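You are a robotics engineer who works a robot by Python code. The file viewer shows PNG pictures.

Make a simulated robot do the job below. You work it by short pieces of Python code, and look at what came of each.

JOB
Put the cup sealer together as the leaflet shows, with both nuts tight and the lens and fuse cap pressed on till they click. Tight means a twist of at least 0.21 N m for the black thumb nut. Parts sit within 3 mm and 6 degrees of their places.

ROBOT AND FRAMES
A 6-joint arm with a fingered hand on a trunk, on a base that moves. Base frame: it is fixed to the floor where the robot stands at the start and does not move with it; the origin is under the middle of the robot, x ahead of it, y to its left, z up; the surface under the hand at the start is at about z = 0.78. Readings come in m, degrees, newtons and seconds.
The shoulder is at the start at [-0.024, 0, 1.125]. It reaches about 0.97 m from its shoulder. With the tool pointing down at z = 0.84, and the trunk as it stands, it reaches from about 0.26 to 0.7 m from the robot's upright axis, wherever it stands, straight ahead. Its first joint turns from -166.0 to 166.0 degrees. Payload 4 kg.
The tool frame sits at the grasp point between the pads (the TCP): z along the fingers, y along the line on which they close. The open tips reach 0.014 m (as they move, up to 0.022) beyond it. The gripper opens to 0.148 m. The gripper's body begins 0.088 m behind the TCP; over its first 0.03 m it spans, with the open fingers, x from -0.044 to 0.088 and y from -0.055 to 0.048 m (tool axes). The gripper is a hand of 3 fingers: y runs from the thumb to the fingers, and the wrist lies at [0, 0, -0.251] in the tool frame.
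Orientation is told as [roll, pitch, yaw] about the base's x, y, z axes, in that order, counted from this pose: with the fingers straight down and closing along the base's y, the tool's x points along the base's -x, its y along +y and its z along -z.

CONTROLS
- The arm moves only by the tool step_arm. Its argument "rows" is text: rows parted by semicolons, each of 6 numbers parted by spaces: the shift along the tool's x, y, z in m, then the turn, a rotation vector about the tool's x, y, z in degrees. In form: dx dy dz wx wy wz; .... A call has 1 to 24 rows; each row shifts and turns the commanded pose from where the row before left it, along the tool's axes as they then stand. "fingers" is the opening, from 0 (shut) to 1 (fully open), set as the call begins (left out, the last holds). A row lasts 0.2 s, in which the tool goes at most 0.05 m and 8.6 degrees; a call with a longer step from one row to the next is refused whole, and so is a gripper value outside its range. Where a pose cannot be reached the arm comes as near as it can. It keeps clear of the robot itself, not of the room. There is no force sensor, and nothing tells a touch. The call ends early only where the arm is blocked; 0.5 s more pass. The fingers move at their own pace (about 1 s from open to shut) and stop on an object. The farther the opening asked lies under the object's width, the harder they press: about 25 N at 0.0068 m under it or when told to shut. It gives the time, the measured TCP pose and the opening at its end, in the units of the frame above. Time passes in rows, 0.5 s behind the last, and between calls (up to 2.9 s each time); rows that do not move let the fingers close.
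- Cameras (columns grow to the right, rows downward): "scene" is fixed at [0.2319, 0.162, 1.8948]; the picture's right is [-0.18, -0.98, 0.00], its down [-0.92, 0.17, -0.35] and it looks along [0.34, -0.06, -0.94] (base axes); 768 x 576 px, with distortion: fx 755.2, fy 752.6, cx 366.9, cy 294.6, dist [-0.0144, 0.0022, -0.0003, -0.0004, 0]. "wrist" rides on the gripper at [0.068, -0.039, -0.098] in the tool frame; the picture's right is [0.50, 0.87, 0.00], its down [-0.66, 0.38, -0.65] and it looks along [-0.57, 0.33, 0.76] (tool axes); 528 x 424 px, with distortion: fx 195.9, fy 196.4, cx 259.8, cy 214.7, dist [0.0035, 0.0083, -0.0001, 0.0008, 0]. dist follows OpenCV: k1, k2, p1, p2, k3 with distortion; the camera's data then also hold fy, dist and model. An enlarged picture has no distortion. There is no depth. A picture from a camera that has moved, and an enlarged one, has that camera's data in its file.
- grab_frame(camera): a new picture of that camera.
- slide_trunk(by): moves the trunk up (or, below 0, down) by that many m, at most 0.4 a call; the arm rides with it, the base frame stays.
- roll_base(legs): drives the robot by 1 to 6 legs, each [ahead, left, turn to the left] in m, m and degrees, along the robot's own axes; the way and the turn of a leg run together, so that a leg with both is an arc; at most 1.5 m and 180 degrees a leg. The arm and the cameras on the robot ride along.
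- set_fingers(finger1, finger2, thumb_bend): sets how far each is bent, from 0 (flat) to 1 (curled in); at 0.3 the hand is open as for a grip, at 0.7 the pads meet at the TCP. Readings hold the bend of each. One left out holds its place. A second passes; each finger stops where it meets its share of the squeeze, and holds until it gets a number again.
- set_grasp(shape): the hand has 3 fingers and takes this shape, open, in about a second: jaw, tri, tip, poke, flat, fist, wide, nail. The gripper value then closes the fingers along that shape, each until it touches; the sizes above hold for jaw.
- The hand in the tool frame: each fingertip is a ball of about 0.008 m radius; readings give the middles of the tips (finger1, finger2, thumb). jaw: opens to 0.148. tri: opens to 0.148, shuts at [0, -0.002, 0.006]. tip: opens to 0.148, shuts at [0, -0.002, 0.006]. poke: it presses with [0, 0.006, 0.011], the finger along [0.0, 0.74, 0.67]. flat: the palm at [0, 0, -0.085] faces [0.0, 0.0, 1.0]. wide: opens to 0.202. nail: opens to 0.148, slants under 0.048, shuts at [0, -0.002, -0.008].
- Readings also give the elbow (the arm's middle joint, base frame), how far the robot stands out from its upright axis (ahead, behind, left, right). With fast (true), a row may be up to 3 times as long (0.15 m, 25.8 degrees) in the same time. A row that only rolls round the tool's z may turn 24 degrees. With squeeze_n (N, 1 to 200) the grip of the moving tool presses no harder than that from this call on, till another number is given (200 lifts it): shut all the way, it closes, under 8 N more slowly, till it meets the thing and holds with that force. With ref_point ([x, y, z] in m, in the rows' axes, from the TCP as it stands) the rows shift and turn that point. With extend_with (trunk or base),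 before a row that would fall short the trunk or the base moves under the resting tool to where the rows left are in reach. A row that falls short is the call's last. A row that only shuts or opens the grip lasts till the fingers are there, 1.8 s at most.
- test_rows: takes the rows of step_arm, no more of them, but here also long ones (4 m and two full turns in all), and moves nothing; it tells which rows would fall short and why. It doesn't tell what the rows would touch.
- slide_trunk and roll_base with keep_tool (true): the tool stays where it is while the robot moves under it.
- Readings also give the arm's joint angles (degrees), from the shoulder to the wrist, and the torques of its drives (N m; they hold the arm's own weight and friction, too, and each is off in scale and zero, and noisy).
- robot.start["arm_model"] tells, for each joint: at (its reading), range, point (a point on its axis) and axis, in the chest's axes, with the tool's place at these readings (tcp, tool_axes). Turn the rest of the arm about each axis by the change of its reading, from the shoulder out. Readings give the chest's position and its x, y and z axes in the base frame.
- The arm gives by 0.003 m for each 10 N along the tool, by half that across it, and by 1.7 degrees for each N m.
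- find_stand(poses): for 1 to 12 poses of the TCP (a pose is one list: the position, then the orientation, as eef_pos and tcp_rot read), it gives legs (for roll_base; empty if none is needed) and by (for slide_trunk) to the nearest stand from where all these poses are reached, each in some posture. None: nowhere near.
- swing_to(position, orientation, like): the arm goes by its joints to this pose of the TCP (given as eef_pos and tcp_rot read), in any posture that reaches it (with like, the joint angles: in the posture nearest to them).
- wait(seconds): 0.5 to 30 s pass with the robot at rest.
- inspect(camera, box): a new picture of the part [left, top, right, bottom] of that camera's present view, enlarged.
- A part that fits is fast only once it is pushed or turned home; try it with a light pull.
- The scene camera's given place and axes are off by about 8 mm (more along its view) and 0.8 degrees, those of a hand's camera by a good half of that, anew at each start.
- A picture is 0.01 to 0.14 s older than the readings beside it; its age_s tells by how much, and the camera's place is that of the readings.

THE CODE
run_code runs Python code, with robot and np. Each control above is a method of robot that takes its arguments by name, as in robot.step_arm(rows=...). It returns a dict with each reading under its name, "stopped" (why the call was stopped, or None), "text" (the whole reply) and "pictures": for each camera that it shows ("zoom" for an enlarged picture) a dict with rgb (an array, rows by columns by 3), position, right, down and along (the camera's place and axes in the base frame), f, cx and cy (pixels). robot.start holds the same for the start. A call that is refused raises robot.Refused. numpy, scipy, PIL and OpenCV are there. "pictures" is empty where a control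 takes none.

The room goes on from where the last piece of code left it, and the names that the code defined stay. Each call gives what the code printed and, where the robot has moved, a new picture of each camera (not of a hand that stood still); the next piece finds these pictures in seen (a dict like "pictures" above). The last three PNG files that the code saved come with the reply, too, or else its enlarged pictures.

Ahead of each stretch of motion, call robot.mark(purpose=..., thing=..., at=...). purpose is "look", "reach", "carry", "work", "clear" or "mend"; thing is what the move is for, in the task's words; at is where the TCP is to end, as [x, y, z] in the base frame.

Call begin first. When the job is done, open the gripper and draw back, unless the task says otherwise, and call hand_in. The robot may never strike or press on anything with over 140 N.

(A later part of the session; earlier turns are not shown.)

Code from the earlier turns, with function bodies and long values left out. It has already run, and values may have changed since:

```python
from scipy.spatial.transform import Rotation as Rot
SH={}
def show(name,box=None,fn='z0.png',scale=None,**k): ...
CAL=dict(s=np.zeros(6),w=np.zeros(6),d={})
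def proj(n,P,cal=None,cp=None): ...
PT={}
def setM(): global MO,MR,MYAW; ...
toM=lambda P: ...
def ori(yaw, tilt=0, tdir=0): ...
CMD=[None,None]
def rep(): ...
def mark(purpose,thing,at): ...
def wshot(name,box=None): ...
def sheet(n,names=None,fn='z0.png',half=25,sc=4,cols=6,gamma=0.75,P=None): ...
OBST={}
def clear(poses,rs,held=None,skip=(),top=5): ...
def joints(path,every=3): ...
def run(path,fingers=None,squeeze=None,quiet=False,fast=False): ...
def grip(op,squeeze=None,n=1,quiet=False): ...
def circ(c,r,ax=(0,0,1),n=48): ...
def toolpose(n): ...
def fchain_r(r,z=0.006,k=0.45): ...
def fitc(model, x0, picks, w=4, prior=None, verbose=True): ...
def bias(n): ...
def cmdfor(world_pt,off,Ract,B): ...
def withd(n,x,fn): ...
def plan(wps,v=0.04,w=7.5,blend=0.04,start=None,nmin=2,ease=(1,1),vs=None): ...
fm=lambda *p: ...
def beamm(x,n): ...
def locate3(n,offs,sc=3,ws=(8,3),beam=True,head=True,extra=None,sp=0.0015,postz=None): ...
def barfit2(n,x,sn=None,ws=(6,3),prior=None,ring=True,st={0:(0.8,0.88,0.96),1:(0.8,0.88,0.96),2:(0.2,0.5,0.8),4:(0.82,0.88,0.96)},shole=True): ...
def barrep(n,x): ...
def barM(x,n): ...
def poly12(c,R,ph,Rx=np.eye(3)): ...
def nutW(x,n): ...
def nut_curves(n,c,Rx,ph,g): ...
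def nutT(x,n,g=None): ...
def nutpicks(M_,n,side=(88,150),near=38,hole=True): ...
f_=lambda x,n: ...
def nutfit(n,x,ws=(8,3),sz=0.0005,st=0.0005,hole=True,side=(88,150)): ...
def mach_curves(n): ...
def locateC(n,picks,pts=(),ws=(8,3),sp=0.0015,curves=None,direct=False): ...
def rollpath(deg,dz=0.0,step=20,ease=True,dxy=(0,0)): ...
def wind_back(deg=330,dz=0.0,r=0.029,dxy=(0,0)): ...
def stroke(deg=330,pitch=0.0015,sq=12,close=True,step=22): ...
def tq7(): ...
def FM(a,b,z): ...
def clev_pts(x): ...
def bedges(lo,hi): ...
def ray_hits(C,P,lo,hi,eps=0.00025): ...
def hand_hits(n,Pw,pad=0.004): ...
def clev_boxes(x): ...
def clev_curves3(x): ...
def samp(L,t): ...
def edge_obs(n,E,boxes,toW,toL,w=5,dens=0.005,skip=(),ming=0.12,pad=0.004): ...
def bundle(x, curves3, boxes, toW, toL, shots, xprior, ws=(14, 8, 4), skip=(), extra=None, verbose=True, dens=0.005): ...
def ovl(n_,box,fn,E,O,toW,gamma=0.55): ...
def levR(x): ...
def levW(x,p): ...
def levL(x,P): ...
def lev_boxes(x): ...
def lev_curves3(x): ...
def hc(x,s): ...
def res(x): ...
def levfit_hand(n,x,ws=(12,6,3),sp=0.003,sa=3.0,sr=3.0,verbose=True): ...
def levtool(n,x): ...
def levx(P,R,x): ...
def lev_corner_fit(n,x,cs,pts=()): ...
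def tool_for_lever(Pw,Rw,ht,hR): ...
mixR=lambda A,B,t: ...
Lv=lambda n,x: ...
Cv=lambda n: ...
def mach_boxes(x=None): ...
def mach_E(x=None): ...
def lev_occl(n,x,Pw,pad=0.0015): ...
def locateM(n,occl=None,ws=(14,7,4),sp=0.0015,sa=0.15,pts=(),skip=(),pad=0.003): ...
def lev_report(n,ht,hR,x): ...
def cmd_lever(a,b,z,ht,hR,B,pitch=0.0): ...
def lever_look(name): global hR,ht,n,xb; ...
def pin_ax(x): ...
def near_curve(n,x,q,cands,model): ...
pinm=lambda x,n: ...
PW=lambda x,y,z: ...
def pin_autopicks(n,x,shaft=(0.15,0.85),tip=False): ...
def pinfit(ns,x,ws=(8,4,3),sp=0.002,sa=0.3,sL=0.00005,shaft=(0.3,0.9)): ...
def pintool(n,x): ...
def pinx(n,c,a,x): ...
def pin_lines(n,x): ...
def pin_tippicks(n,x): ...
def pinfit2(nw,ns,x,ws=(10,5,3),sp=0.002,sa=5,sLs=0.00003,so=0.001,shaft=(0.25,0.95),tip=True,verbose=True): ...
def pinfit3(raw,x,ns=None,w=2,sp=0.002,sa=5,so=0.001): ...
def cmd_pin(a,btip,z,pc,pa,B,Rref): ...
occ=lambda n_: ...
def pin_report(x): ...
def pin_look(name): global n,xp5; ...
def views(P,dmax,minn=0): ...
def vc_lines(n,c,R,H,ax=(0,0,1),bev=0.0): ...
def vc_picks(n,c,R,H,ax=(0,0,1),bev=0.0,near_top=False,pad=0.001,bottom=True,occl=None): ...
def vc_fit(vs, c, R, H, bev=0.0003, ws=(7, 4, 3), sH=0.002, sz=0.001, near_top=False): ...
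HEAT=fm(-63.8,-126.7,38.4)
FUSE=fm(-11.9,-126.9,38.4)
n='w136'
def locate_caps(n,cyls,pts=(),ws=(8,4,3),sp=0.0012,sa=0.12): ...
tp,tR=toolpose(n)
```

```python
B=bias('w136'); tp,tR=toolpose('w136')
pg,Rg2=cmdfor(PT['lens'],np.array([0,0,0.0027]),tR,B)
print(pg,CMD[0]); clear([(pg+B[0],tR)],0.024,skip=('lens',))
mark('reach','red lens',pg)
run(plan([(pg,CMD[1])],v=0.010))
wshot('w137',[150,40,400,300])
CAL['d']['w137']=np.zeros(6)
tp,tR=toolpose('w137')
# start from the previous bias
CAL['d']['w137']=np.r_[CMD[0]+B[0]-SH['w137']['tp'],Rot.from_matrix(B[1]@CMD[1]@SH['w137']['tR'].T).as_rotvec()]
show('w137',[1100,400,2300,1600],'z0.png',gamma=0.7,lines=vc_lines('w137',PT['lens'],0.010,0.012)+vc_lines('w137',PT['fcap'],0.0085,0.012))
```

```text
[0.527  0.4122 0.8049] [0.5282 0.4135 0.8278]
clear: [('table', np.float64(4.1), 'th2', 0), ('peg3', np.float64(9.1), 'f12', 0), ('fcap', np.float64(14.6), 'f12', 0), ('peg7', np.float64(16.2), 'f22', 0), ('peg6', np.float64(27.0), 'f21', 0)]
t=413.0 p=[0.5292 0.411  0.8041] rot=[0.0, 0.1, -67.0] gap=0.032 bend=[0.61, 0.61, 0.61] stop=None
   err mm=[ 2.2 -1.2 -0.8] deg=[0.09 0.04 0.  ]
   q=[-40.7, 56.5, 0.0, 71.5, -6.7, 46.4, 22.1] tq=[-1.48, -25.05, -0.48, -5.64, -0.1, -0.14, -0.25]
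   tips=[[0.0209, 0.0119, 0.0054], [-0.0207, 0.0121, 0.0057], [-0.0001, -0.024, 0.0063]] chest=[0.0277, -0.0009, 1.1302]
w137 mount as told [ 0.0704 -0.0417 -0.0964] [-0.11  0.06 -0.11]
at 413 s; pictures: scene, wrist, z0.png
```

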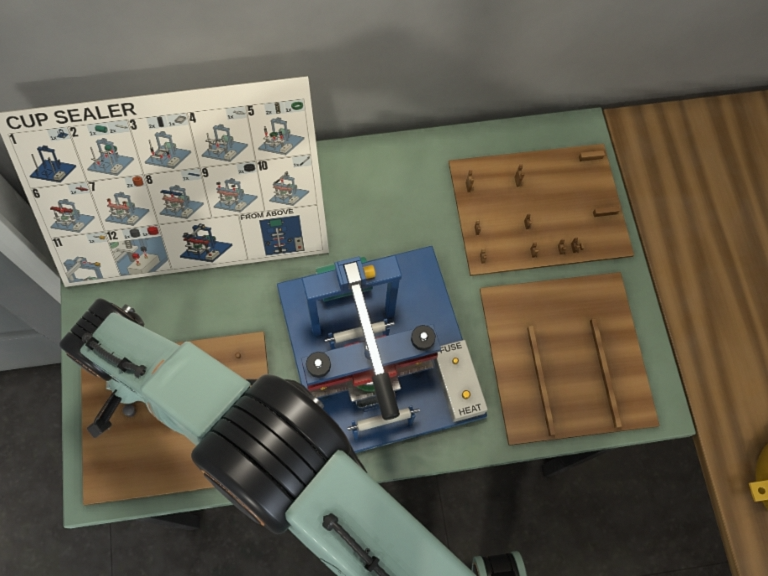

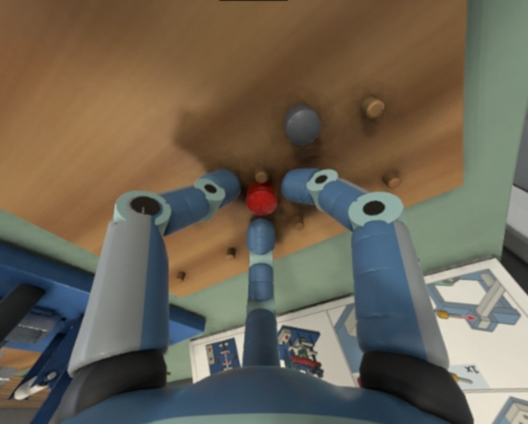

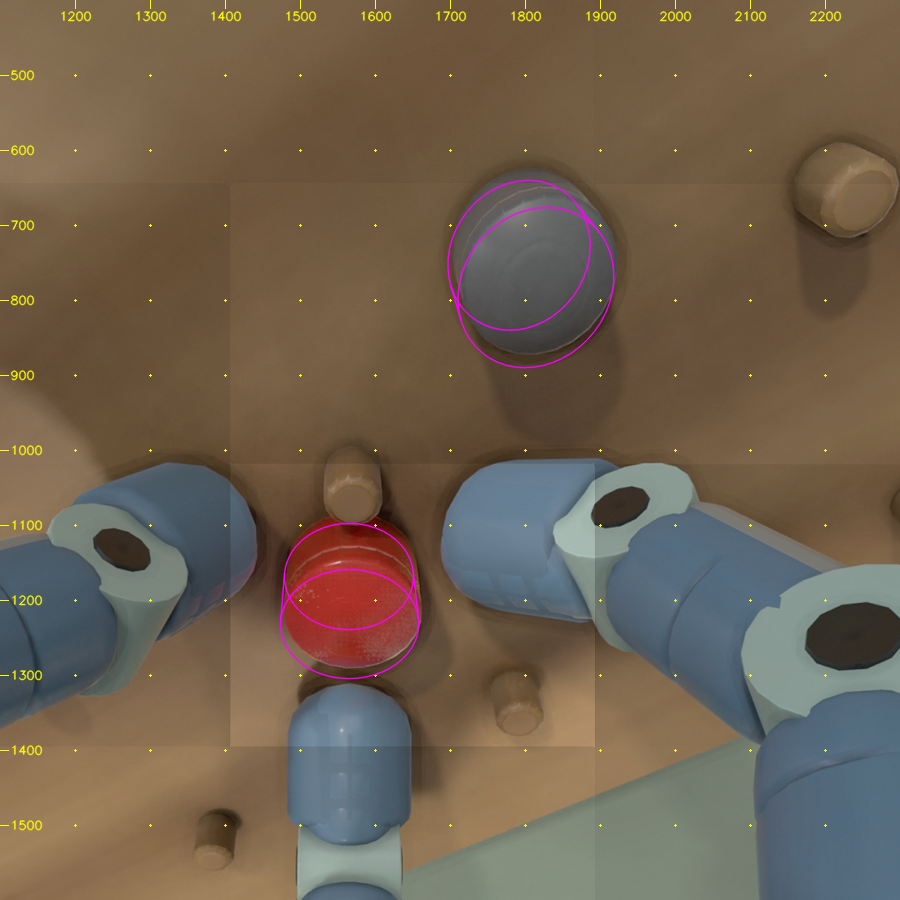

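```python
def shiftinit(n,P,uv):
    # move the hand estimate sideways (in the picture plane) so that P falls on uv
    from scipy.optimize import least_squares
    d0=np.array(CAL['d'][n],float)
    def res(x):
        d=d0.copy(); d[:3]+=x
        return np.r_[(np.ravel(withd(n,d,lambda: proj(n,P)))-uv),x*300]
    x=least_squares(res,np.zeros(3),x_scale=1e-3).x; d0[:3]+=x; CAL['d'][n]=d0
shiftinit('w137',PT['lens'],np.ravel(proj('w137',PT['lens']))+[4,-14])
locate_caps('w137',[(PT['lens'],0.010,0.012,0.0003),(PT['fcap'],0.0085,0.012,0.0003)],sp=0.003)
tp,tR=toolpose('w137'); print('lens top in tool',(tR.T@(PT['lens']-tp)*1e3).round(2))
show('w137',[1300,500,2100,1400],'z0.png',gamma=0.7,lines=vc_lines('w137',PT['lens'],0.010,0.012)+vc_lines('w137',PT['fcap'],0.0085,0.012))
```

```text
fit [-1.43  0.47  0.24 -0.97 -1.5  -4.83] sd [0.06 0.03 0.1  2.03 2.44 1.08] 
  res [ 0.8 -1.   1.8 -2.  -3.   2.  -1.   1.2  0.7 -0.5 -1.5 -1.8 -2.3  0.2  0.2  0.2  0.2 -0.  -0.  -0.  -0.   0.7  0.7 -0.3 -0.3 -2.8  0.2  0.7  0.7  0.7  0.7
  0.5 -0.5 -0.  -0.3  0.2  0.2  0.3  0.5  0.5  0.5  0.5  0.3  0.2 -0.3 -0.3  0.2  0.5 -0.4 -0.5 -0.5  0.2  0.1 -0.5 -0.7 -2.3]
bias [ 0.73 -0.69 -0.56] [ 0.04 -0.05 -0.28]
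lens top in tool [ 1.17 -0.13  3.54]
at 413 s; pictures: z0.png
```

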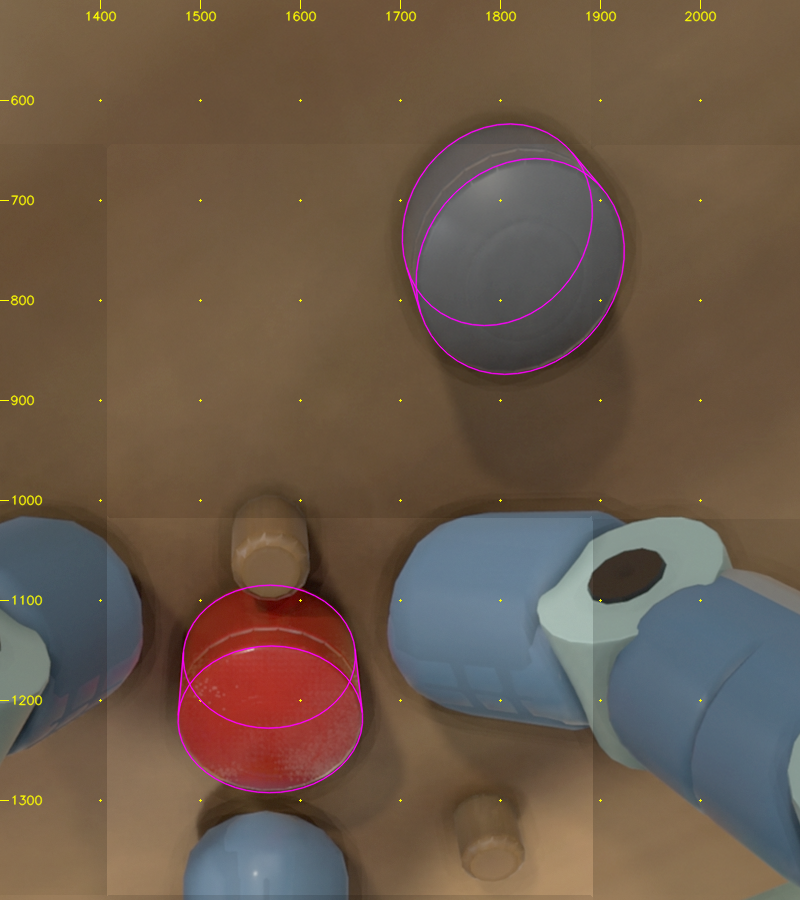

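```python
grip(0,15)
wshot('w138',[150,40,400,300])
B=bias('w137')
CAL['d']['w138']=np.r_[CMD[0]+B[0]-SH['w138']['tp'],Rot.from_matrix(B[1]@CMD[1]@SH['w138']['tR'].T).as_rotvec()]
show('w138',[1300,500,2100,1400],'z0.png',gamma=0.7,lines=vc_lines('w138',PT['lens'],0.010,0.012)+vc_lines('w138',PT['fcap'],0.0085,0.012))
```

```text
t=414.4 p=[0.5291 0.4109 0.8042] rot=[0.0, 0.1, -67.0] gap=0.0163 bend=[0.65, 0.67, 0.66] stop=None
   err mm=[ 2.1 -1.3 -0.7] deg=[0.09 0.04 0.  ]
   q=[-40.7, 56.4, 0.0, 71.6, -6.7, 46.4, 22.1] tq=[-1.68, -24.81, -0.41, -5.91, -0.06, -0.1, -0.22]
   tips=[[0.0149, 0.0077, 0.0056], [-0.0124, 0.0071, 0.0051], [0.0003, -0.0133, 0.005]] chest=[0.0277, -0.0009, 1.1302]
w138 mount as told [ 0.0704 -0.0417 -0.0964] [-0.12  0.06 -0.11]
at 414 s; pictures: scene, wrist, z0.png
```

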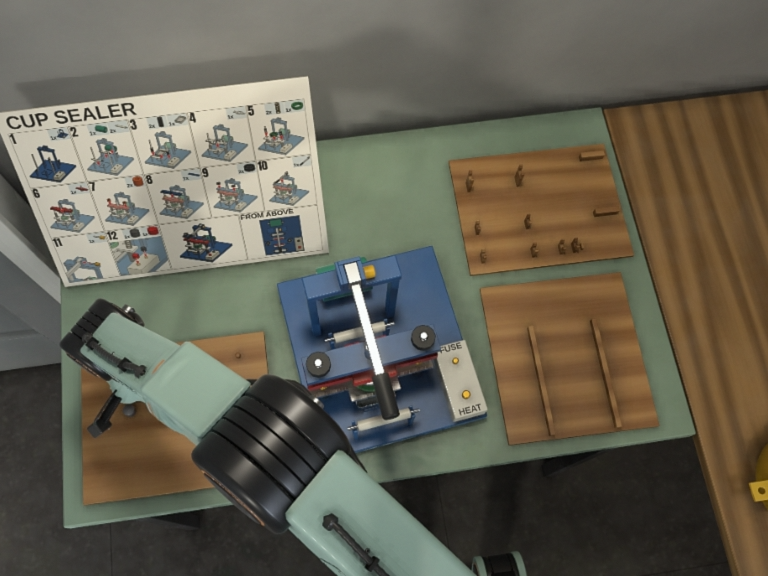

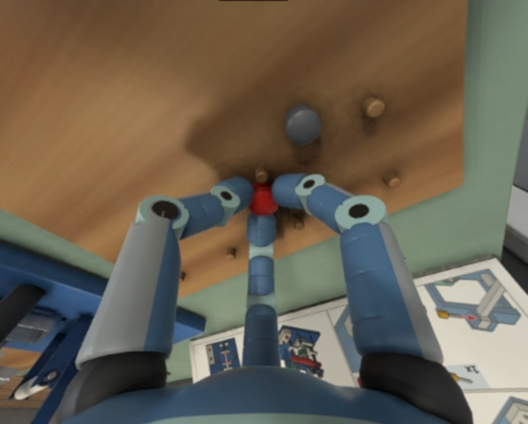

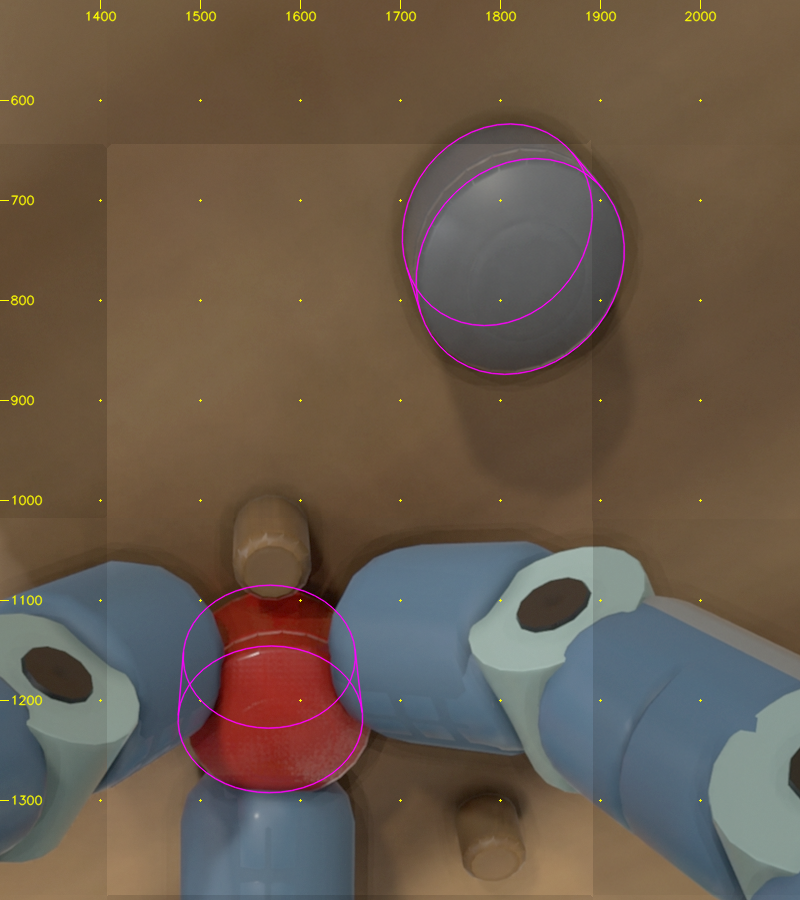

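```python
OBST_l=OBST.pop('lens')
held=np.array([[0.001,0.0005,0.0095,0.0115]])
for yaw in (-30,-35,-40,-45,-50,-55,-60):
    Rh=ori(yaw); ph=HEAT+[0,0,0.004+0.0035]
    print(yaw,end=' '); clear([(ph,Rh),(ph+[0,0,0.03],Rh),(ph+[0,0,0.06],Rh),(ph+[0,0,0.10],Rh),(ph+[0,0,0.14],Rh),(ph+[0,0,0.18],Rh)],0.020,skip=('box',))
print(HEAT,FUSE)
for k in ('levS','levHd','bar','nutRm','headW','plateW'): print(k,OBST[k])
```

```text
-30 clear: [('bar', np.float64(8.7), 'body', 0), ('headW', np.float64(15.9), 'body', 0), ('nutRm', np.float64(19.4), 'body', 0), ('spcRm', np.float64(22.4), 'body', 0), ('rfront', np.float64(26.9), 'f11', 0)]
-35 clear: [('bar', np.float64(8.9), 'body', 0), ('headW', np.float64(16.0), 'body', 0), ('nutRm', np.float64(19.8), 'body', 0), ('spcRm', np.float64(22.8), 'body', 0), ('rfront', np.float64(24.9), 'f11', 0)]
-40 clear: [('bar', np.float64(9.4), 'body', 0), ('headW', np.float64(16.3), 'body', 0), ('nutRm', np.float64(19.5), 'body', 0), ('spcRm', np.float64(22.5), 'body', 0), ('rfront', np.float64(23.4), 'f11', 0)]
-45 clear: [('bar', np.float64(8.7), 'body', 0), ('headW', np.float64(15.9), 'body', 0), ('nutRm', np.float64(19.4), 'body', 0), ('spcRm', np.float64(22.4), 'body', 0), ('rfront', np.float64(22.5), 'f11', 0)]
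-50 clear: [('bar', np.float64(8.9), 'body', 0), ('headW', np.float64(16.0), 'body', 0), ('nutRm', np.float64(19.8), 'body', 0), ('rfront', np.float64(22.2), 'f11', 0), ('spcRm', np.float64(22.8), 'body', 0)]
-55 clear: [('bar', np.float64(9.4), 'body', 0), ('headW', np.float64(16.3), 'body', 0), ('nutRm', np.float64(19.5), 'body', 0), ('spcRm', np.float64(22.5), 'body', 0), ('rfront', np.float64(22.6), 'f11', 0)]
-60 clear: [('bar', np.float64(8.7), 'body', 0), ('headW', np.float64(15.9), 'body', 0), ('nutRm', np.float64(19.4), 'body', 0), ('spcRm', np.float64(22.4), 'body', 0), ('rfront', np.float64(23.6), 'f11', 0)]
[ 0.4292 -0.0324  0.8385] [ 0.4809 -0.0283  0.8385]
levS ('M', array([[-0.04  , -0.006 ,  0.1877],
       [ 0.0825,  0.007 ,  0.2018]]))
levHd ('K', array([0.4325, 0.096 , 0.9951]), array([0.3976, 0.0935, 0.9951]), 0.0112)
bar ('M', array([[-0.018 , -0.09  ,  0.1445],
       [ 0.018 ,  0.09  ,  0.1565]]))
nutRm ('C', array([0.4881, 0.0294, 0.8001]), 0.016, np.float64(0.9567768461107395), np.float64(0.9712768461107396))
headW ('M', array([[-0.018 , -0.09  ,  0.108 ],
       [ 0.018 ,  0.09  ,  0.1243]]))
plateW ('M', array([[-0.0177, -0.0897,  0.05  ],
       [ 0.0177,  0.0897,  0.058 ]]))
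at 414 s; pictures: none, as the robot has not moved
```

```python
mark('carry','red lens',HEAT+[0,0,0.0075])
p0=CMD[0].copy()
run(plan([(p0+[0,0,0.035],CMD[1])],v=0.02,ease=(1,0)))
wshot('w139',[200,140,330,260])
show('w139',[1400,1000,1740,1360],'z0.png',gamma=0.7)
show('w138',[1400,1000,1740,1360],'z1.png',gamma=0.7)
```

```text
t=415.4 p=[0.5276 0.4107 0.8397] rot=[0.0, 0.1, -67.0] gap=0.0168 bend=[0.65, 0.67, 0.66] stop=None
   err mm=[ 0.6 -1.5 -0.2] deg=[0.09 0.04 0.  ]
   q=[-41.0, 52.7, 0.0, 72.6, -6.5, 49.0, 21.9] tq=[-1.69, -23.87, -0.35, -6.34, -0.05, -0.04, -0.23]
   tips=[[0.0149, 0.0077, 0.0056], [-0.0124, 0.0071, 0.0051], [0.0003, -0.0133, 0.005]] chest=[0.0277, -0.001, 1.1302]
w139 mount as told [ 0.0698 -0.0404 -0.0982] [-0.1  -0.04 -0.11]
at 415 s; pictures: scene, wrist, z0.png, z1.png
```

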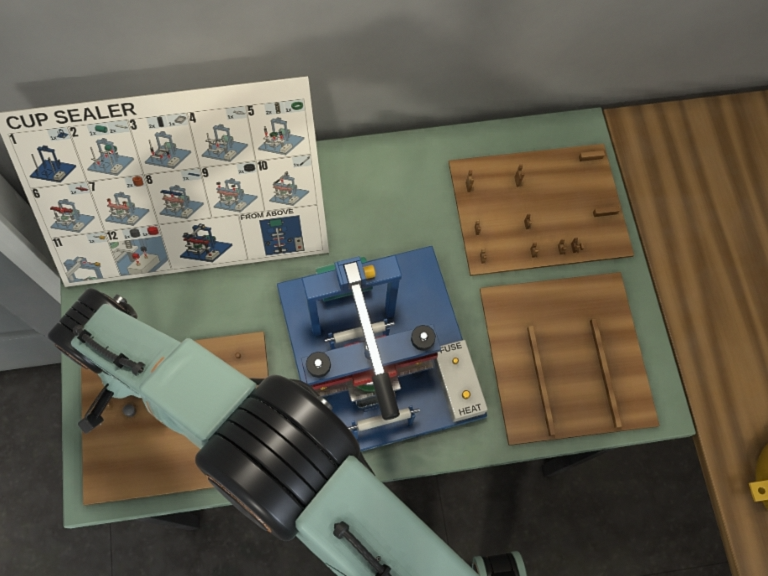

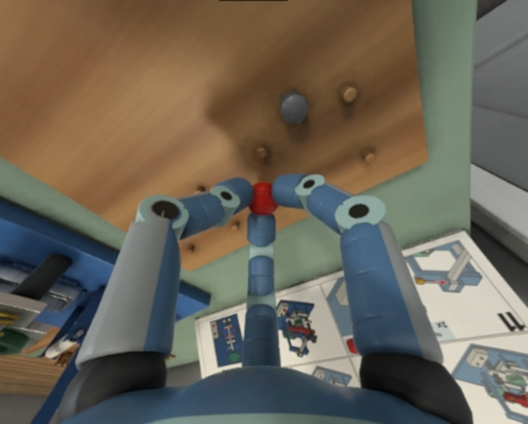

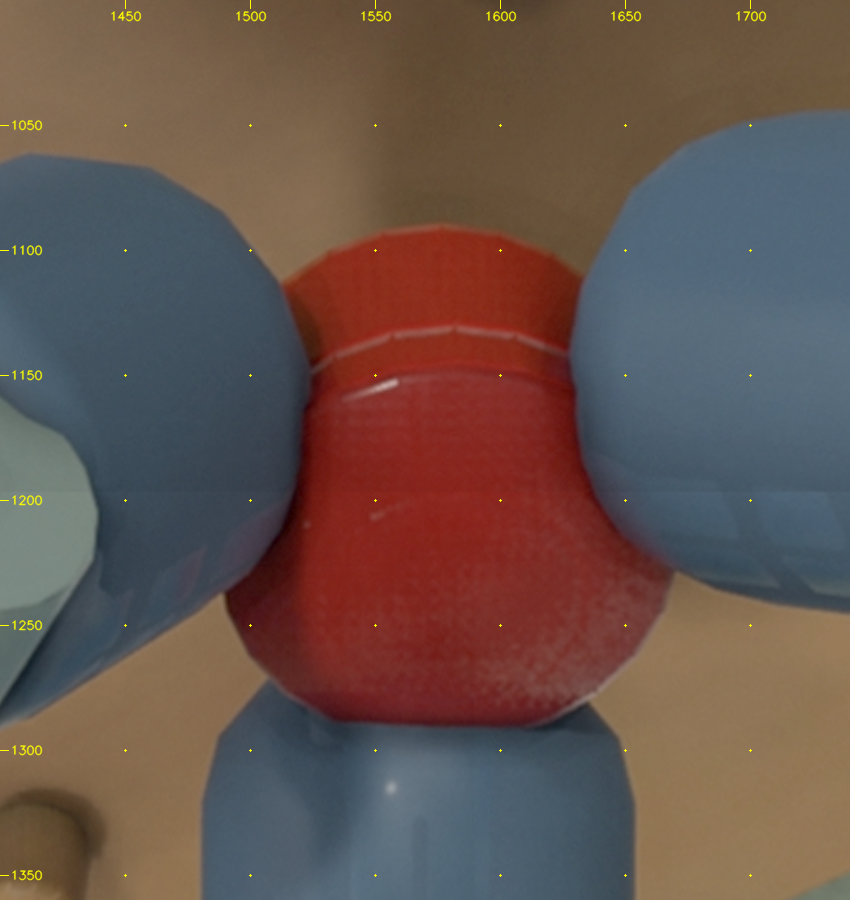

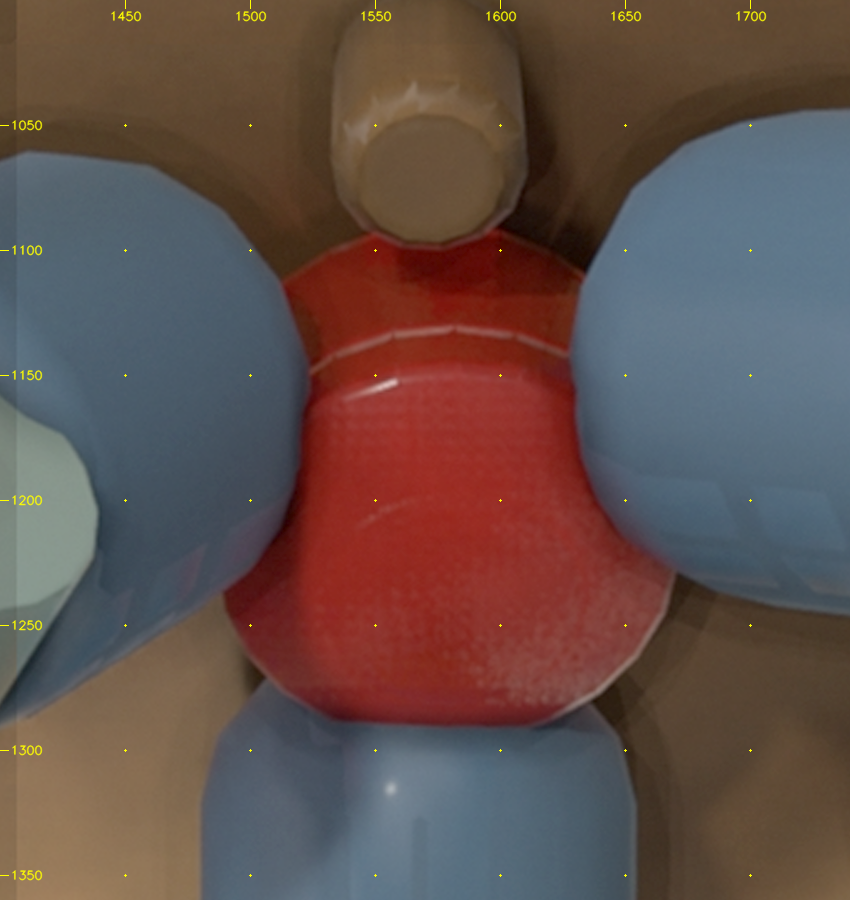

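```python
CAL['d']['w139']=np.zeros(6)
def cap_mdl(R,H=0.012):
    def mdl(X,n):
        tp,tR=toolpose(n); c=tp+tR@X[:3]; ax=-(tR@Rot.from_rotvec([X[3],X[4],0]).as_matrix()[:,2])
        return [proj(n,circ(c-ax*H,R,ax)),proj(n,circ(c-ax*0.0003,R,ax)),proj(n,circ(c-ax*0.003,R,ax))]
    return mdl
mL=cap_mdl(0.010)
pk=[('w139',0,q) for q in [(1520,1108),(1535,1099),(1555,1093),(1576,1090),(1598,1093),(1620,1102)]]+[('w139',1,q) for q in [(1492,1245),(1499,1260),(1510,1273),(1522,1283),(1630,1283),(1642,1274),(1655,1261),(1663,1247),(1668,1234)]]
X0=np.array([0.0013,0.0009,0.0036,0,0])
xLens=fitc(mL,X0,pk,w=4,prior=lambda X:np.r_[(X[2]-0.0036)/0.0004,X[3:]/np.radians(1.0)])
print((xLens[:3]*1e3).round(2),np.degrees(xLens[3:]).round(2))
show('w139',[1400,1000,1740,1360],'z0.png',gamma=0.7,lines=mL(xLens,'w139'))
```

```text
fit [ 0.52  1.25  4.2   2.15 -4.63] sd [ 0.23  0.16  0.32 16.17 17.36] 
  res [ 0.5  0.1 -0.1 -0.1 -0.4 -1.1 -0.6  0.1 -0.7 -0.3  1.7 -1.  -0.6 -0.2  0.4  1.5  0.1 -0.3]
[0.52 1.25 4.2 ] [ 0.12 -0.27]
at 415 s; pictures: z0.png
```

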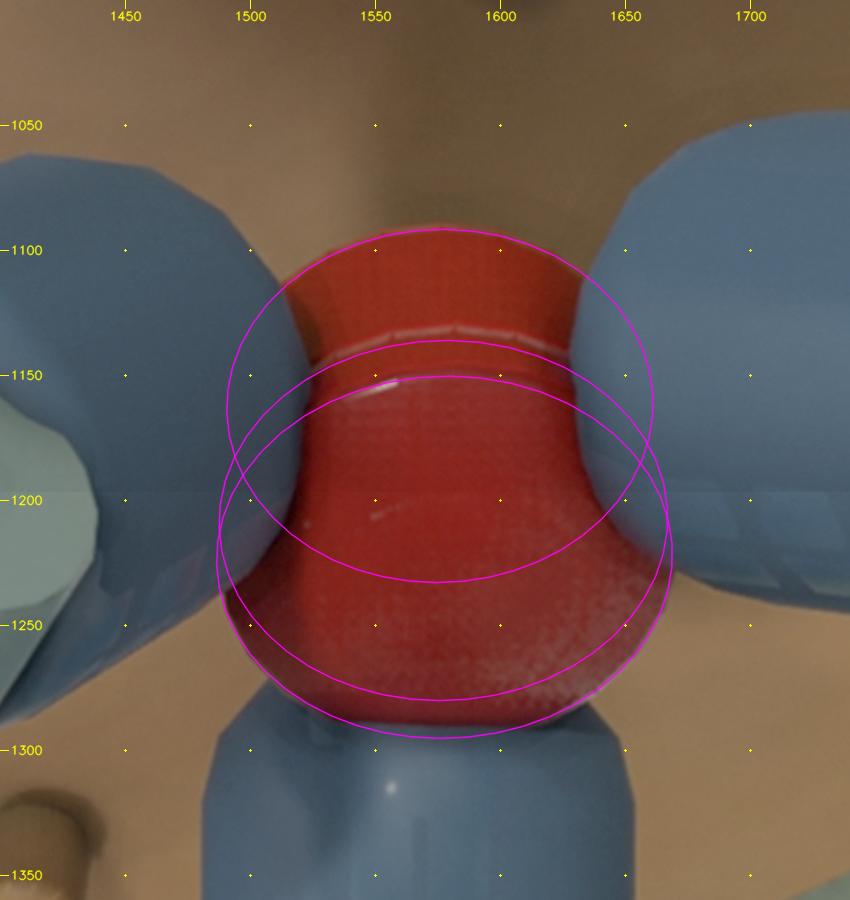

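```python
xLens=np.array([0.00087,0.00105,0.0037,0,0])
Rh=ori(-45)
B0=(np.array([-0.0012,-0.0015,-0.0005]),np.eye(3))
ph,_=cmdfor(HEAT+[0,0,0.012+0.012],xLens[:3],Rh,B0)   # skirt 12 mm above the stud top
p0=CMD[0].copy(); R0_=CMD[1].copy()
out=MR[:,0]*(-0.010)+MR[:,1]*(-0.010)
wps=[(np.array([0.50,0.33,0.98]),mixR(R0_,Rh,0.25),0.08),(fm(-40,110,255),mixR(R0_,Rh,0.55),0.06),(fm(-72,-110,255),Rh,0.07),(ph+out+[0,0,0.12],Rh,0.05),(ph,Rh)]
path=plan(wps,vs=[0.045,0.045,0.045,0.04,0.025],ease=(1,1))
joints(path); clear(path,0.016,held=held,skip=('box',),top=8)
print(np.array([toM(p)*1e3 for p,_ in path]).round(0).tolist())
```

```text
20 rows; q end [  5.  23. 130.   2.  20. -52.] min [-41.  -2.  75.  -7.  20. -52.] max [  6.  50. 130.   2.  53.  21.] maxstep [ 7.  6.  6.  1.  6. 10.] err 0.0
clear: [('bar', np.float64(9.1), 'body', 19), ('nutRm', np.float64(18.5), 'body', 19), ('spcRm', np.float64(26.9), 'body', 19), ('postR', np.float64(29.5), 'body', 19), ('levHd', np.float64(29.6), 'held', 9), ('headW', np.float64(32.0), 'body', 19), ('rfront', np.float64(34.6), 'f11', 19), ('levS', np.float64(35.1), 'held', 9)]
[[66.0, 299.0, 57.0], [58.0, 279.0, 91.0], [48.0, 257.0, 128.0], [36.0, 232.0, 162.0], [19.0, 203.0, 192.0], [-0.0, 172.0, 216.0], [-21.0, 138.0, 236.0], [-37.0, 100.0, 250.0], [-48.0, 57.0, 255.0], [-54.0, 14.0, 255.0], [-60.0, -30.0, 255.0], [-67.0, -73.0, 253.0], [-71.0, -112.0, 237.0], [-72.0, -129.0, 203.0], [-71.0, -133.0, 171.0], [-69.0, -133.0, 144.0], [-67.0, -131.0, 119.0], [-65.0, -129.0, 95.0], [-64.0, -127.0, 76.0], [-63.0, -127.0, 67.0]]
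at 415 s; pictures: none, as the robot has not moved
```

```python
run(path)
wshot('w140')
CAL['d']['w140']=np.r_[CMD[0]+B0[0]-SH['w140']['tp'],np.zeros(3)]
studs=[(HEAT,0.006,0.008,0.0012),(FUSE,0.0045,0.008,0.0012)]
L=[]
for c,R_,H_,bv in studs: L+=vc_lines('w140',c,R_,H_,bev=bv)
show('w140',None,'z0.png',gamma=0.8,lines=L)
show('w140',[1200,800,2000,1600],'z1.png',gamma=0.8,lines=L+mL(xLens,'w140'))
```

```text
t=419.8 p=[ 0.4303 -0.0335  0.8644] rot=[-0.1, 0.0, -45.4] gap=0.0164 bend=[0.66, 0.67, 0.66] stop=None
   err mm=[ 0.  -1.3 -2.3] deg=[-0.07  0.07 -0.4 ]
   q=[5.1, 23.1, 0.0, 129.7, 1.8, 19.7, -51.4] tq=[0.53, -15.67, -0.18, -2.89, -0.06, -0.16, -0.21]
   tips=[[0.0136, 0.0083, 0.005], [-0.0124, 0.0071, 0.0051], [0.0003, -0.0133, 0.005]] chest=[0.0278, -0.0009, 1.1302]
w140 mount as told [ 0.0695 -0.039  -0.0975] [ 0.01  0.05 -0.1 ]
at 420 s; pictures: scene, wrist, z0.png, z1.png
```

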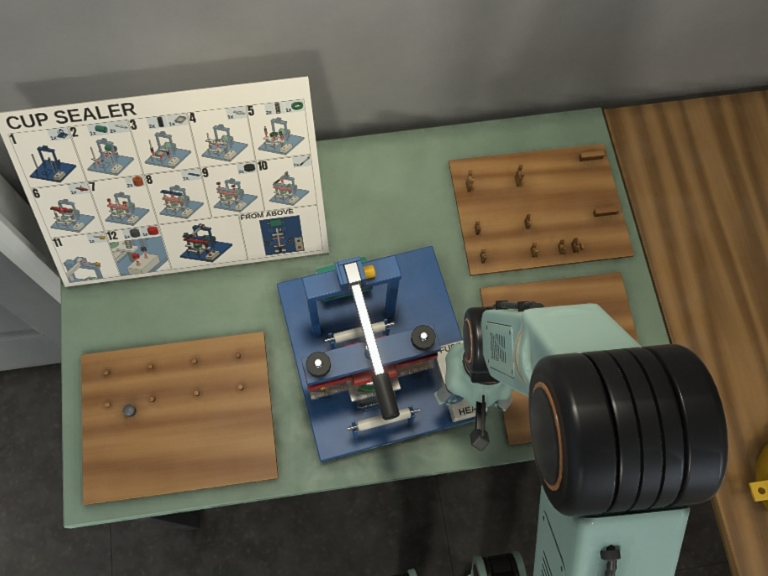

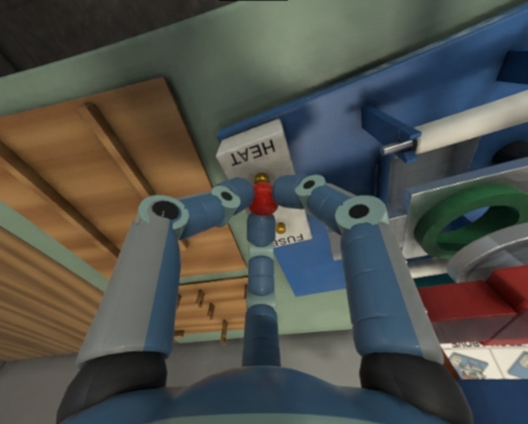

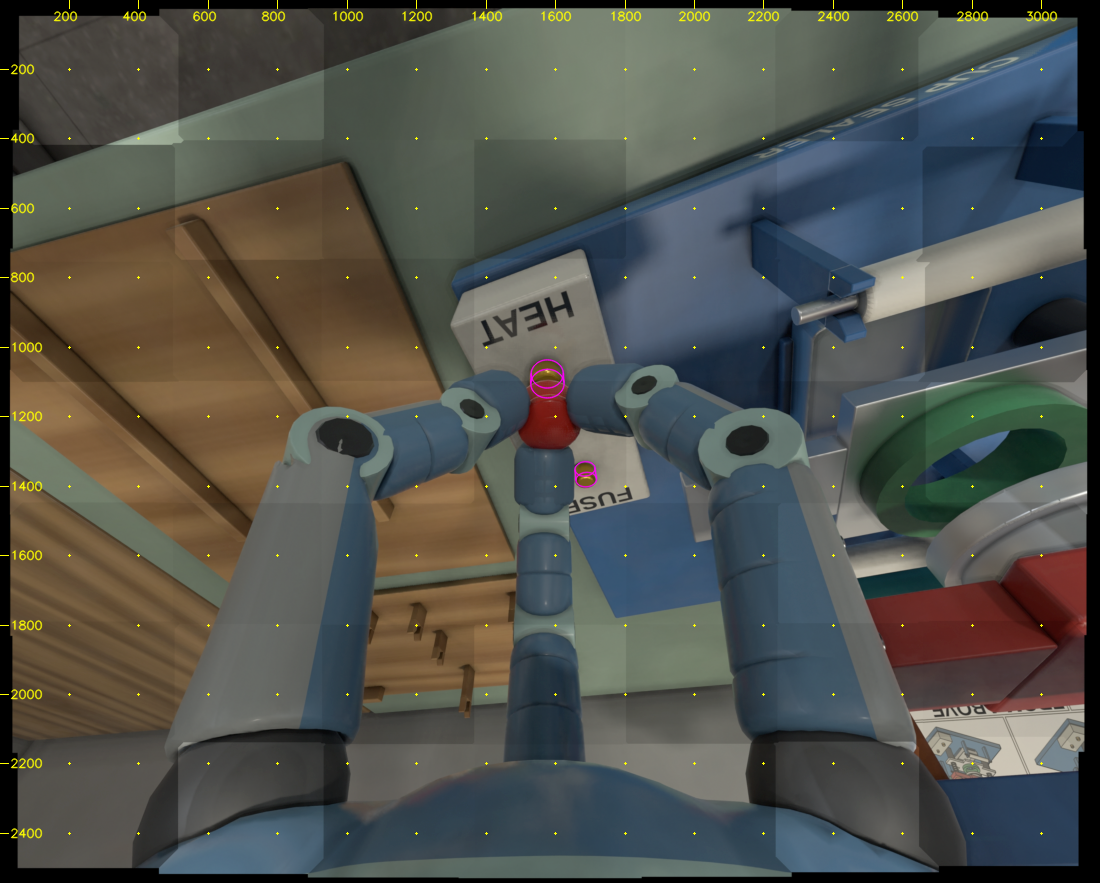

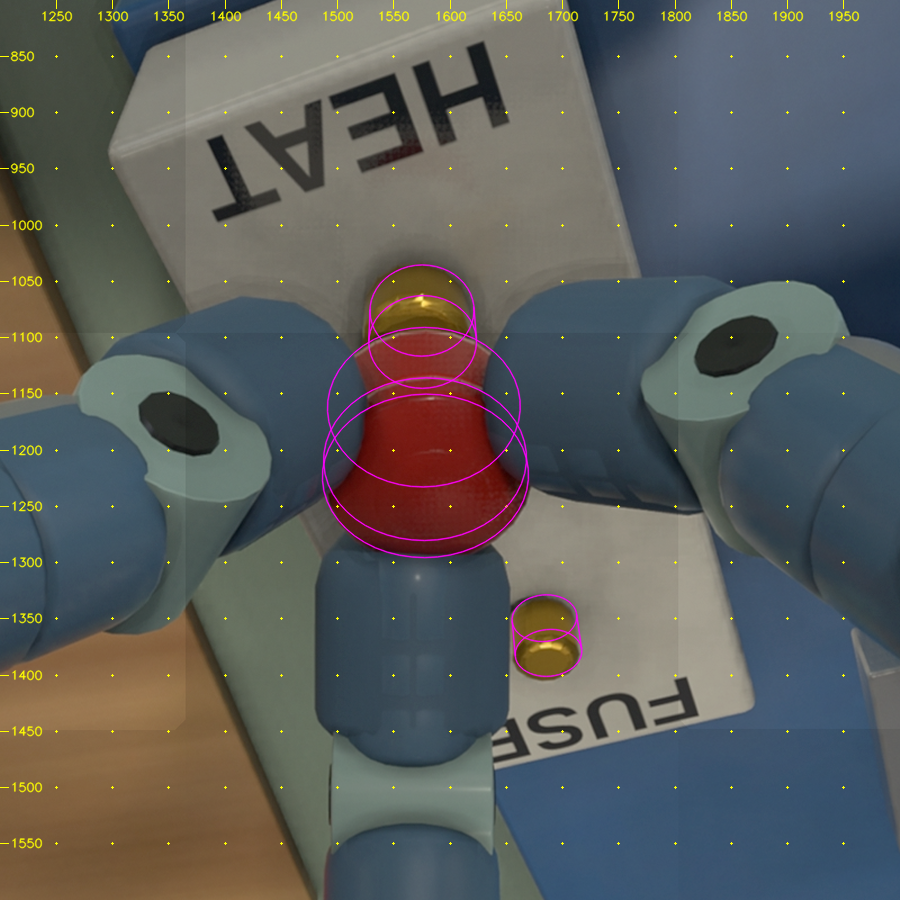

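```python
show('w140',[1420,1000,1740,1320],'z0.png',gamma=0.7,lines=L+mL(xLens,'w140'))
show('w140',[1420,1000,1740,1320],'z1.png',gamma=0.7)
show('w140',[1610,1290,1770,1450],'z2.png',gamma=0.7,lines=L)
```

```text
at 420 s; pictures: z0.png, z1.png, z2.png
```

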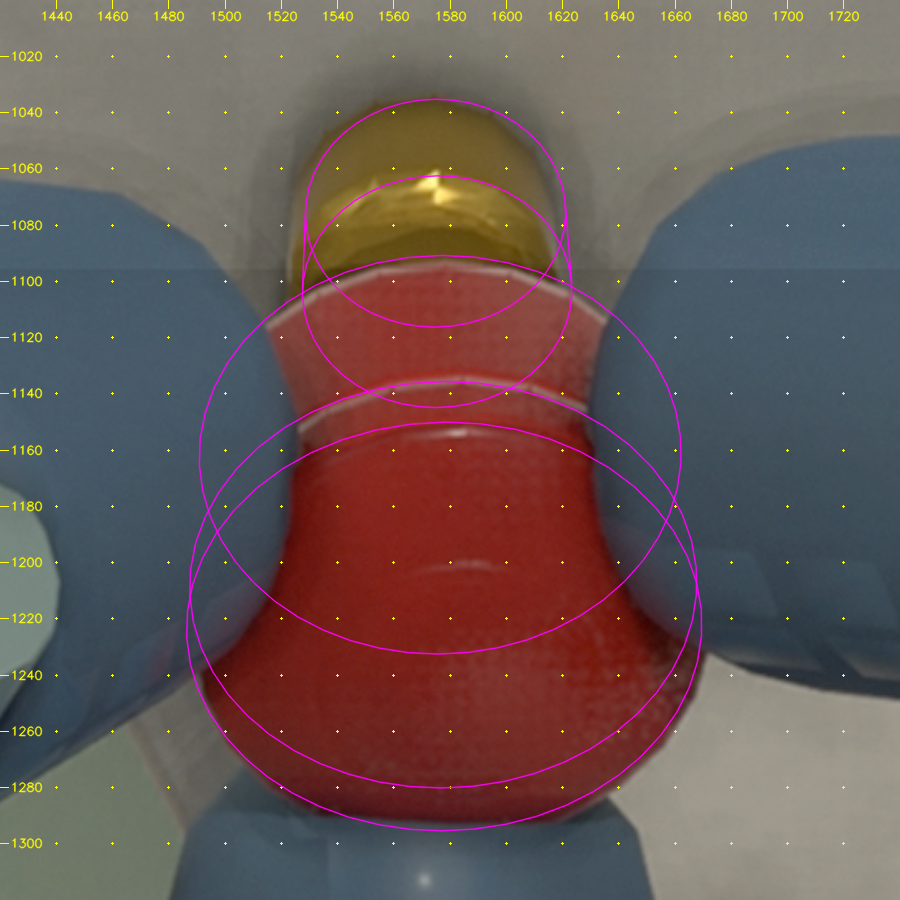

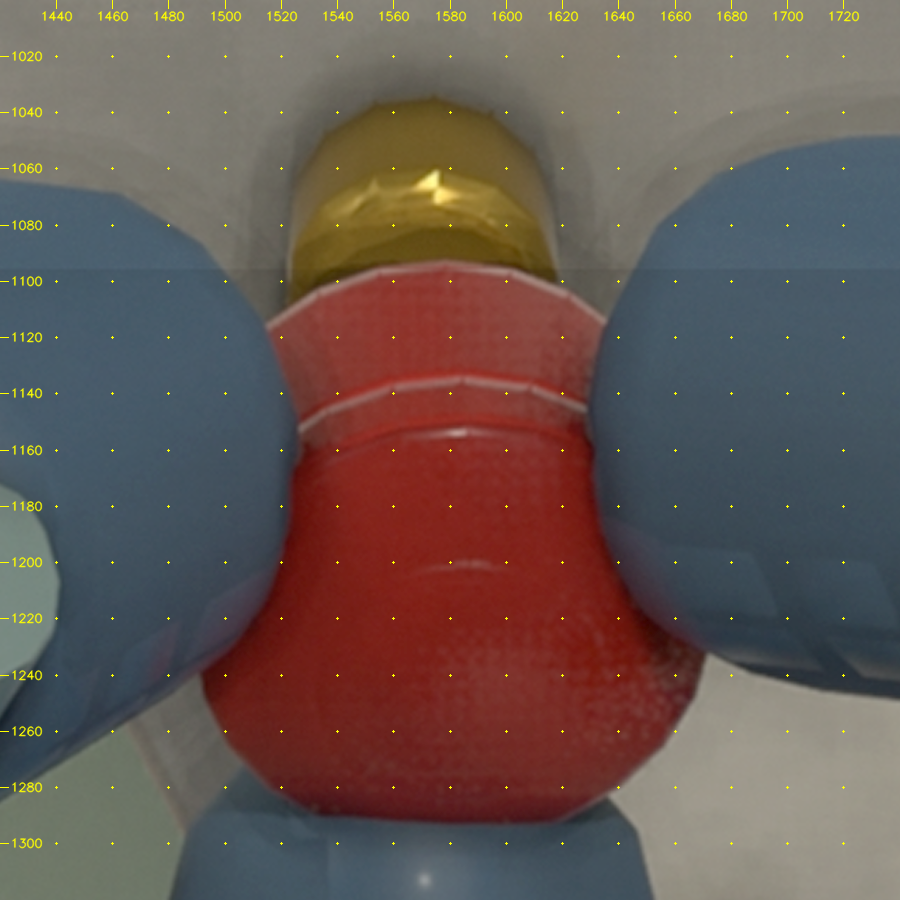

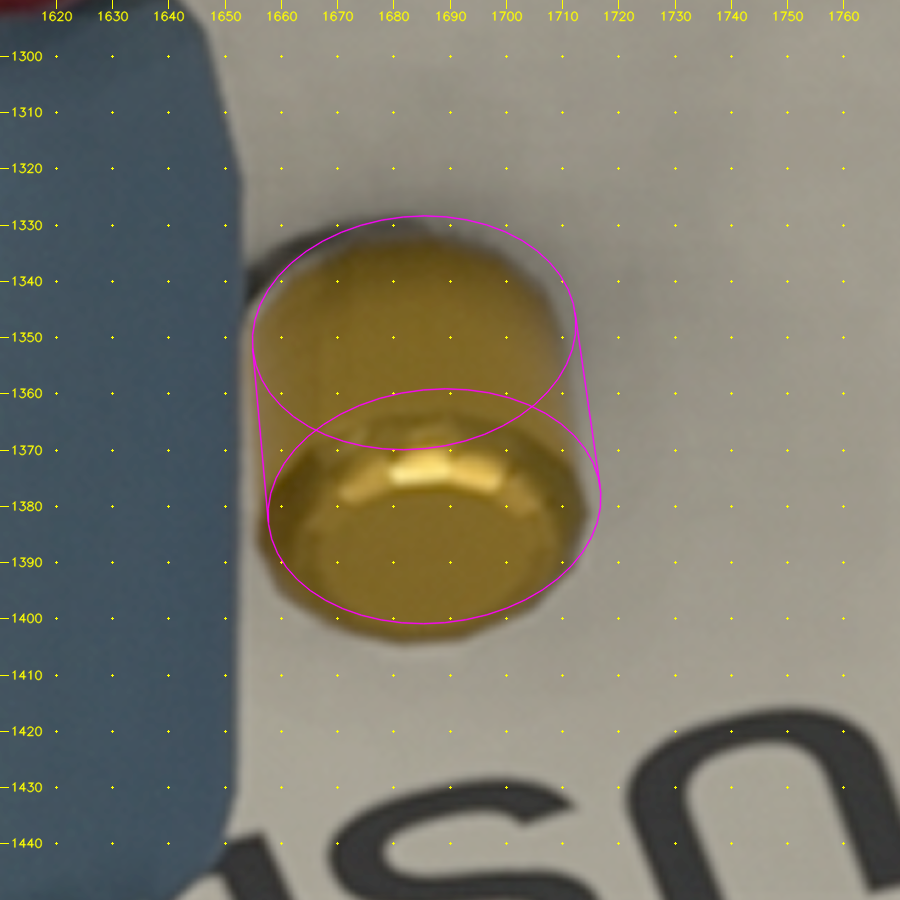

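```python
def fit_studs(n,pk,sp=0.0012,sa=0.12,w=3,pts=()):
    d=np.array(CAL['d'][n],float); d0=d.copy()
    def mdl(d,n_):
        def f():
            o=[]
            for c,R_,H_,bv in studs: o+=vc_lines(n_,c,R_,H_,bev=bv)
            return o+[np.atleast_2d(proj(n_,p)) for p,_ in pts]
        return withd(n_,d,f)
    pk=[(n,i,q) for i,q in pk]+[(n,8+j,np.array(q,float)) for j,(_,q) in enumerate(pts)]
    d=fitc(mdl,d,pk,w=w,prior=lambda d:np.r_[d[:3]/sp,d[3:]/np.radians(sa)])
    CAL['d'][n]=d; B_=bias(n); print('bias',(B_[0]*1e3).round(2),np.degrees(Rot.from_matrix(B_[1]).as_rotvec()).round(2))
pk=[(0,q) for q in [(1532,1053),(1543,1043),(1556,1037),(1574,1035),(1594,1041),(1607,1052)]]+[(1,q) for q in [(1531,1081),(1541,1072),(1596,1068),(1609,1078)]]
Lh=vc_lines('w140',HEAT,0.006,0.008,bev=0.0012); il=2 if Lh[2][0][0]<Lh[3][0][0] else 3
pk+=[(il,(1524,1080)),(il,(1523,1098)),(5-il,(1616.5,1080)),(5-il,(1618,1094))]
pk+=[(4,q) for q in [(1662,1341),(1672,1335),(1685,1332),(1698,1335),(1706,1342)]]+[(5,q) for q in [(1657,1388),(1662,1397),(1672,1402.5),(1684,1404.5),(1697,1402),(1707,1395),(1713,1386),(1712,1375)]]
fit_studs('w140',pk)
pk=[('w140',0,q) for q in [(1520,1112),(1535,1103),(1555,1096),(1578,1093),(1600,1096),(1622,1105)]]+[('w140',1,q) for q in [(1493,1245),(1500,1261),(1511,1274),(1522,1283),(1632,1285),(1644,1276),(1657,1263),(1665,1249),(1670,1236)]]
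xLens2=fitc(mL,xLens,pk,w=2.5,prior=lambda X:np.r_[(X[2]-0.0035)/0.0002,X[3:]/np.radians(1.5)])
print((xLens2[:3]*1e3).round(2),np.degrees(xLens2[3:]).round(2))
def cap_state(n,X,stud):
    tp,tR=toolpose(n); c=tp+tR@X[:3]; ax=-(tR@Rot.from_rotvec([X[3],X[4],0]).as_matrix()[:,2]); b=c-ax*0.012
    print('cap mouth - stud top (M, mm)',(MR.T@(b-stud)*1e3).round(2),'top z',round(toM(c)[2]*1e3,2),'tilt',np.degrees(MR.T@ax)[:2].round(2)); return b-stud
eL=cap_state('w140',xLens2,HEAT)
L=[]
for c,R_,H_,bv in studs: L+=vc_lines('w140',c,R_,H_,bev=bv)
show('w140',[1400,1000,1820,1420],'z0.png',gamma=0.7,lines=L+mL(xLens2,'w140'))
for k in PT:
    q=np.ravel(proj('w140',PT[k])) if np.shape(PT[k])==(3,) else None
    if q is not None and 0<q[0]<3168 and 0<q[1]<2544: print(k,q.round(0),end='; ')
```

```text
fit [-0.16  0.12  0.31  0.09  1.54 -0.39] sd [0.17 0.1  0.36 2.08 2.73 1.59] 
  res [-0.4 -0.5 -0.1  0.  -0.5 -0.6  1.7  1.1  0.6  1.5 -3.9 -1.7  3.9  1.9 -0.3 -2.1  1.8 -0.7 -0.8 -1.3 -0.6 -0.3  0.4  0.1  0.1 -0.4 -0.3 -0.1  0.1  0.3  0.
  0.7 -0.2]
bias [-0.11 -1.15 -1.97] [-0.07  0.16 -0.42]
Traceback (most recent call last):
  File "code309", line 18, in <module>
    xLens2=fitc(mL,xLens,pk,w=2.5,prior=lambda X:np.r_[(X[2]-0.0035)/0.0002,X[3:]/np.radians(1.5)])
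  File "code37", line 26, in fitc
    pk.append((n,i,q if len(L)==1 else snap(n,np.array(q,float),pdist(L,np.array(q,float))[2],w)))
                                       ~~~~^^^^^^^^^^^^^^^^^^^^^^^^^^^^^^^^^^^^^^^^^^^^^^^^^^^^^
  File "code37", line 8, in snap
    x0,y0=int(q[0])-w-12,int(q[1])-w-12; sub=np.sqrt(im[max(y0,0):y0+2*w+25,max(x0,0):x0+2*w+25].astype(np.float32)); x0=max(x0,0);y0=max(y0,0)
                                                     ~~^^^^^^^^^^^^^^^^^^^^^^^^^^^^^^^^^^^^^^^^^
TypeError: slice indices must be integers or None or have an __index__ method
at 420 s; pictures: none, as the robot has not moved
```

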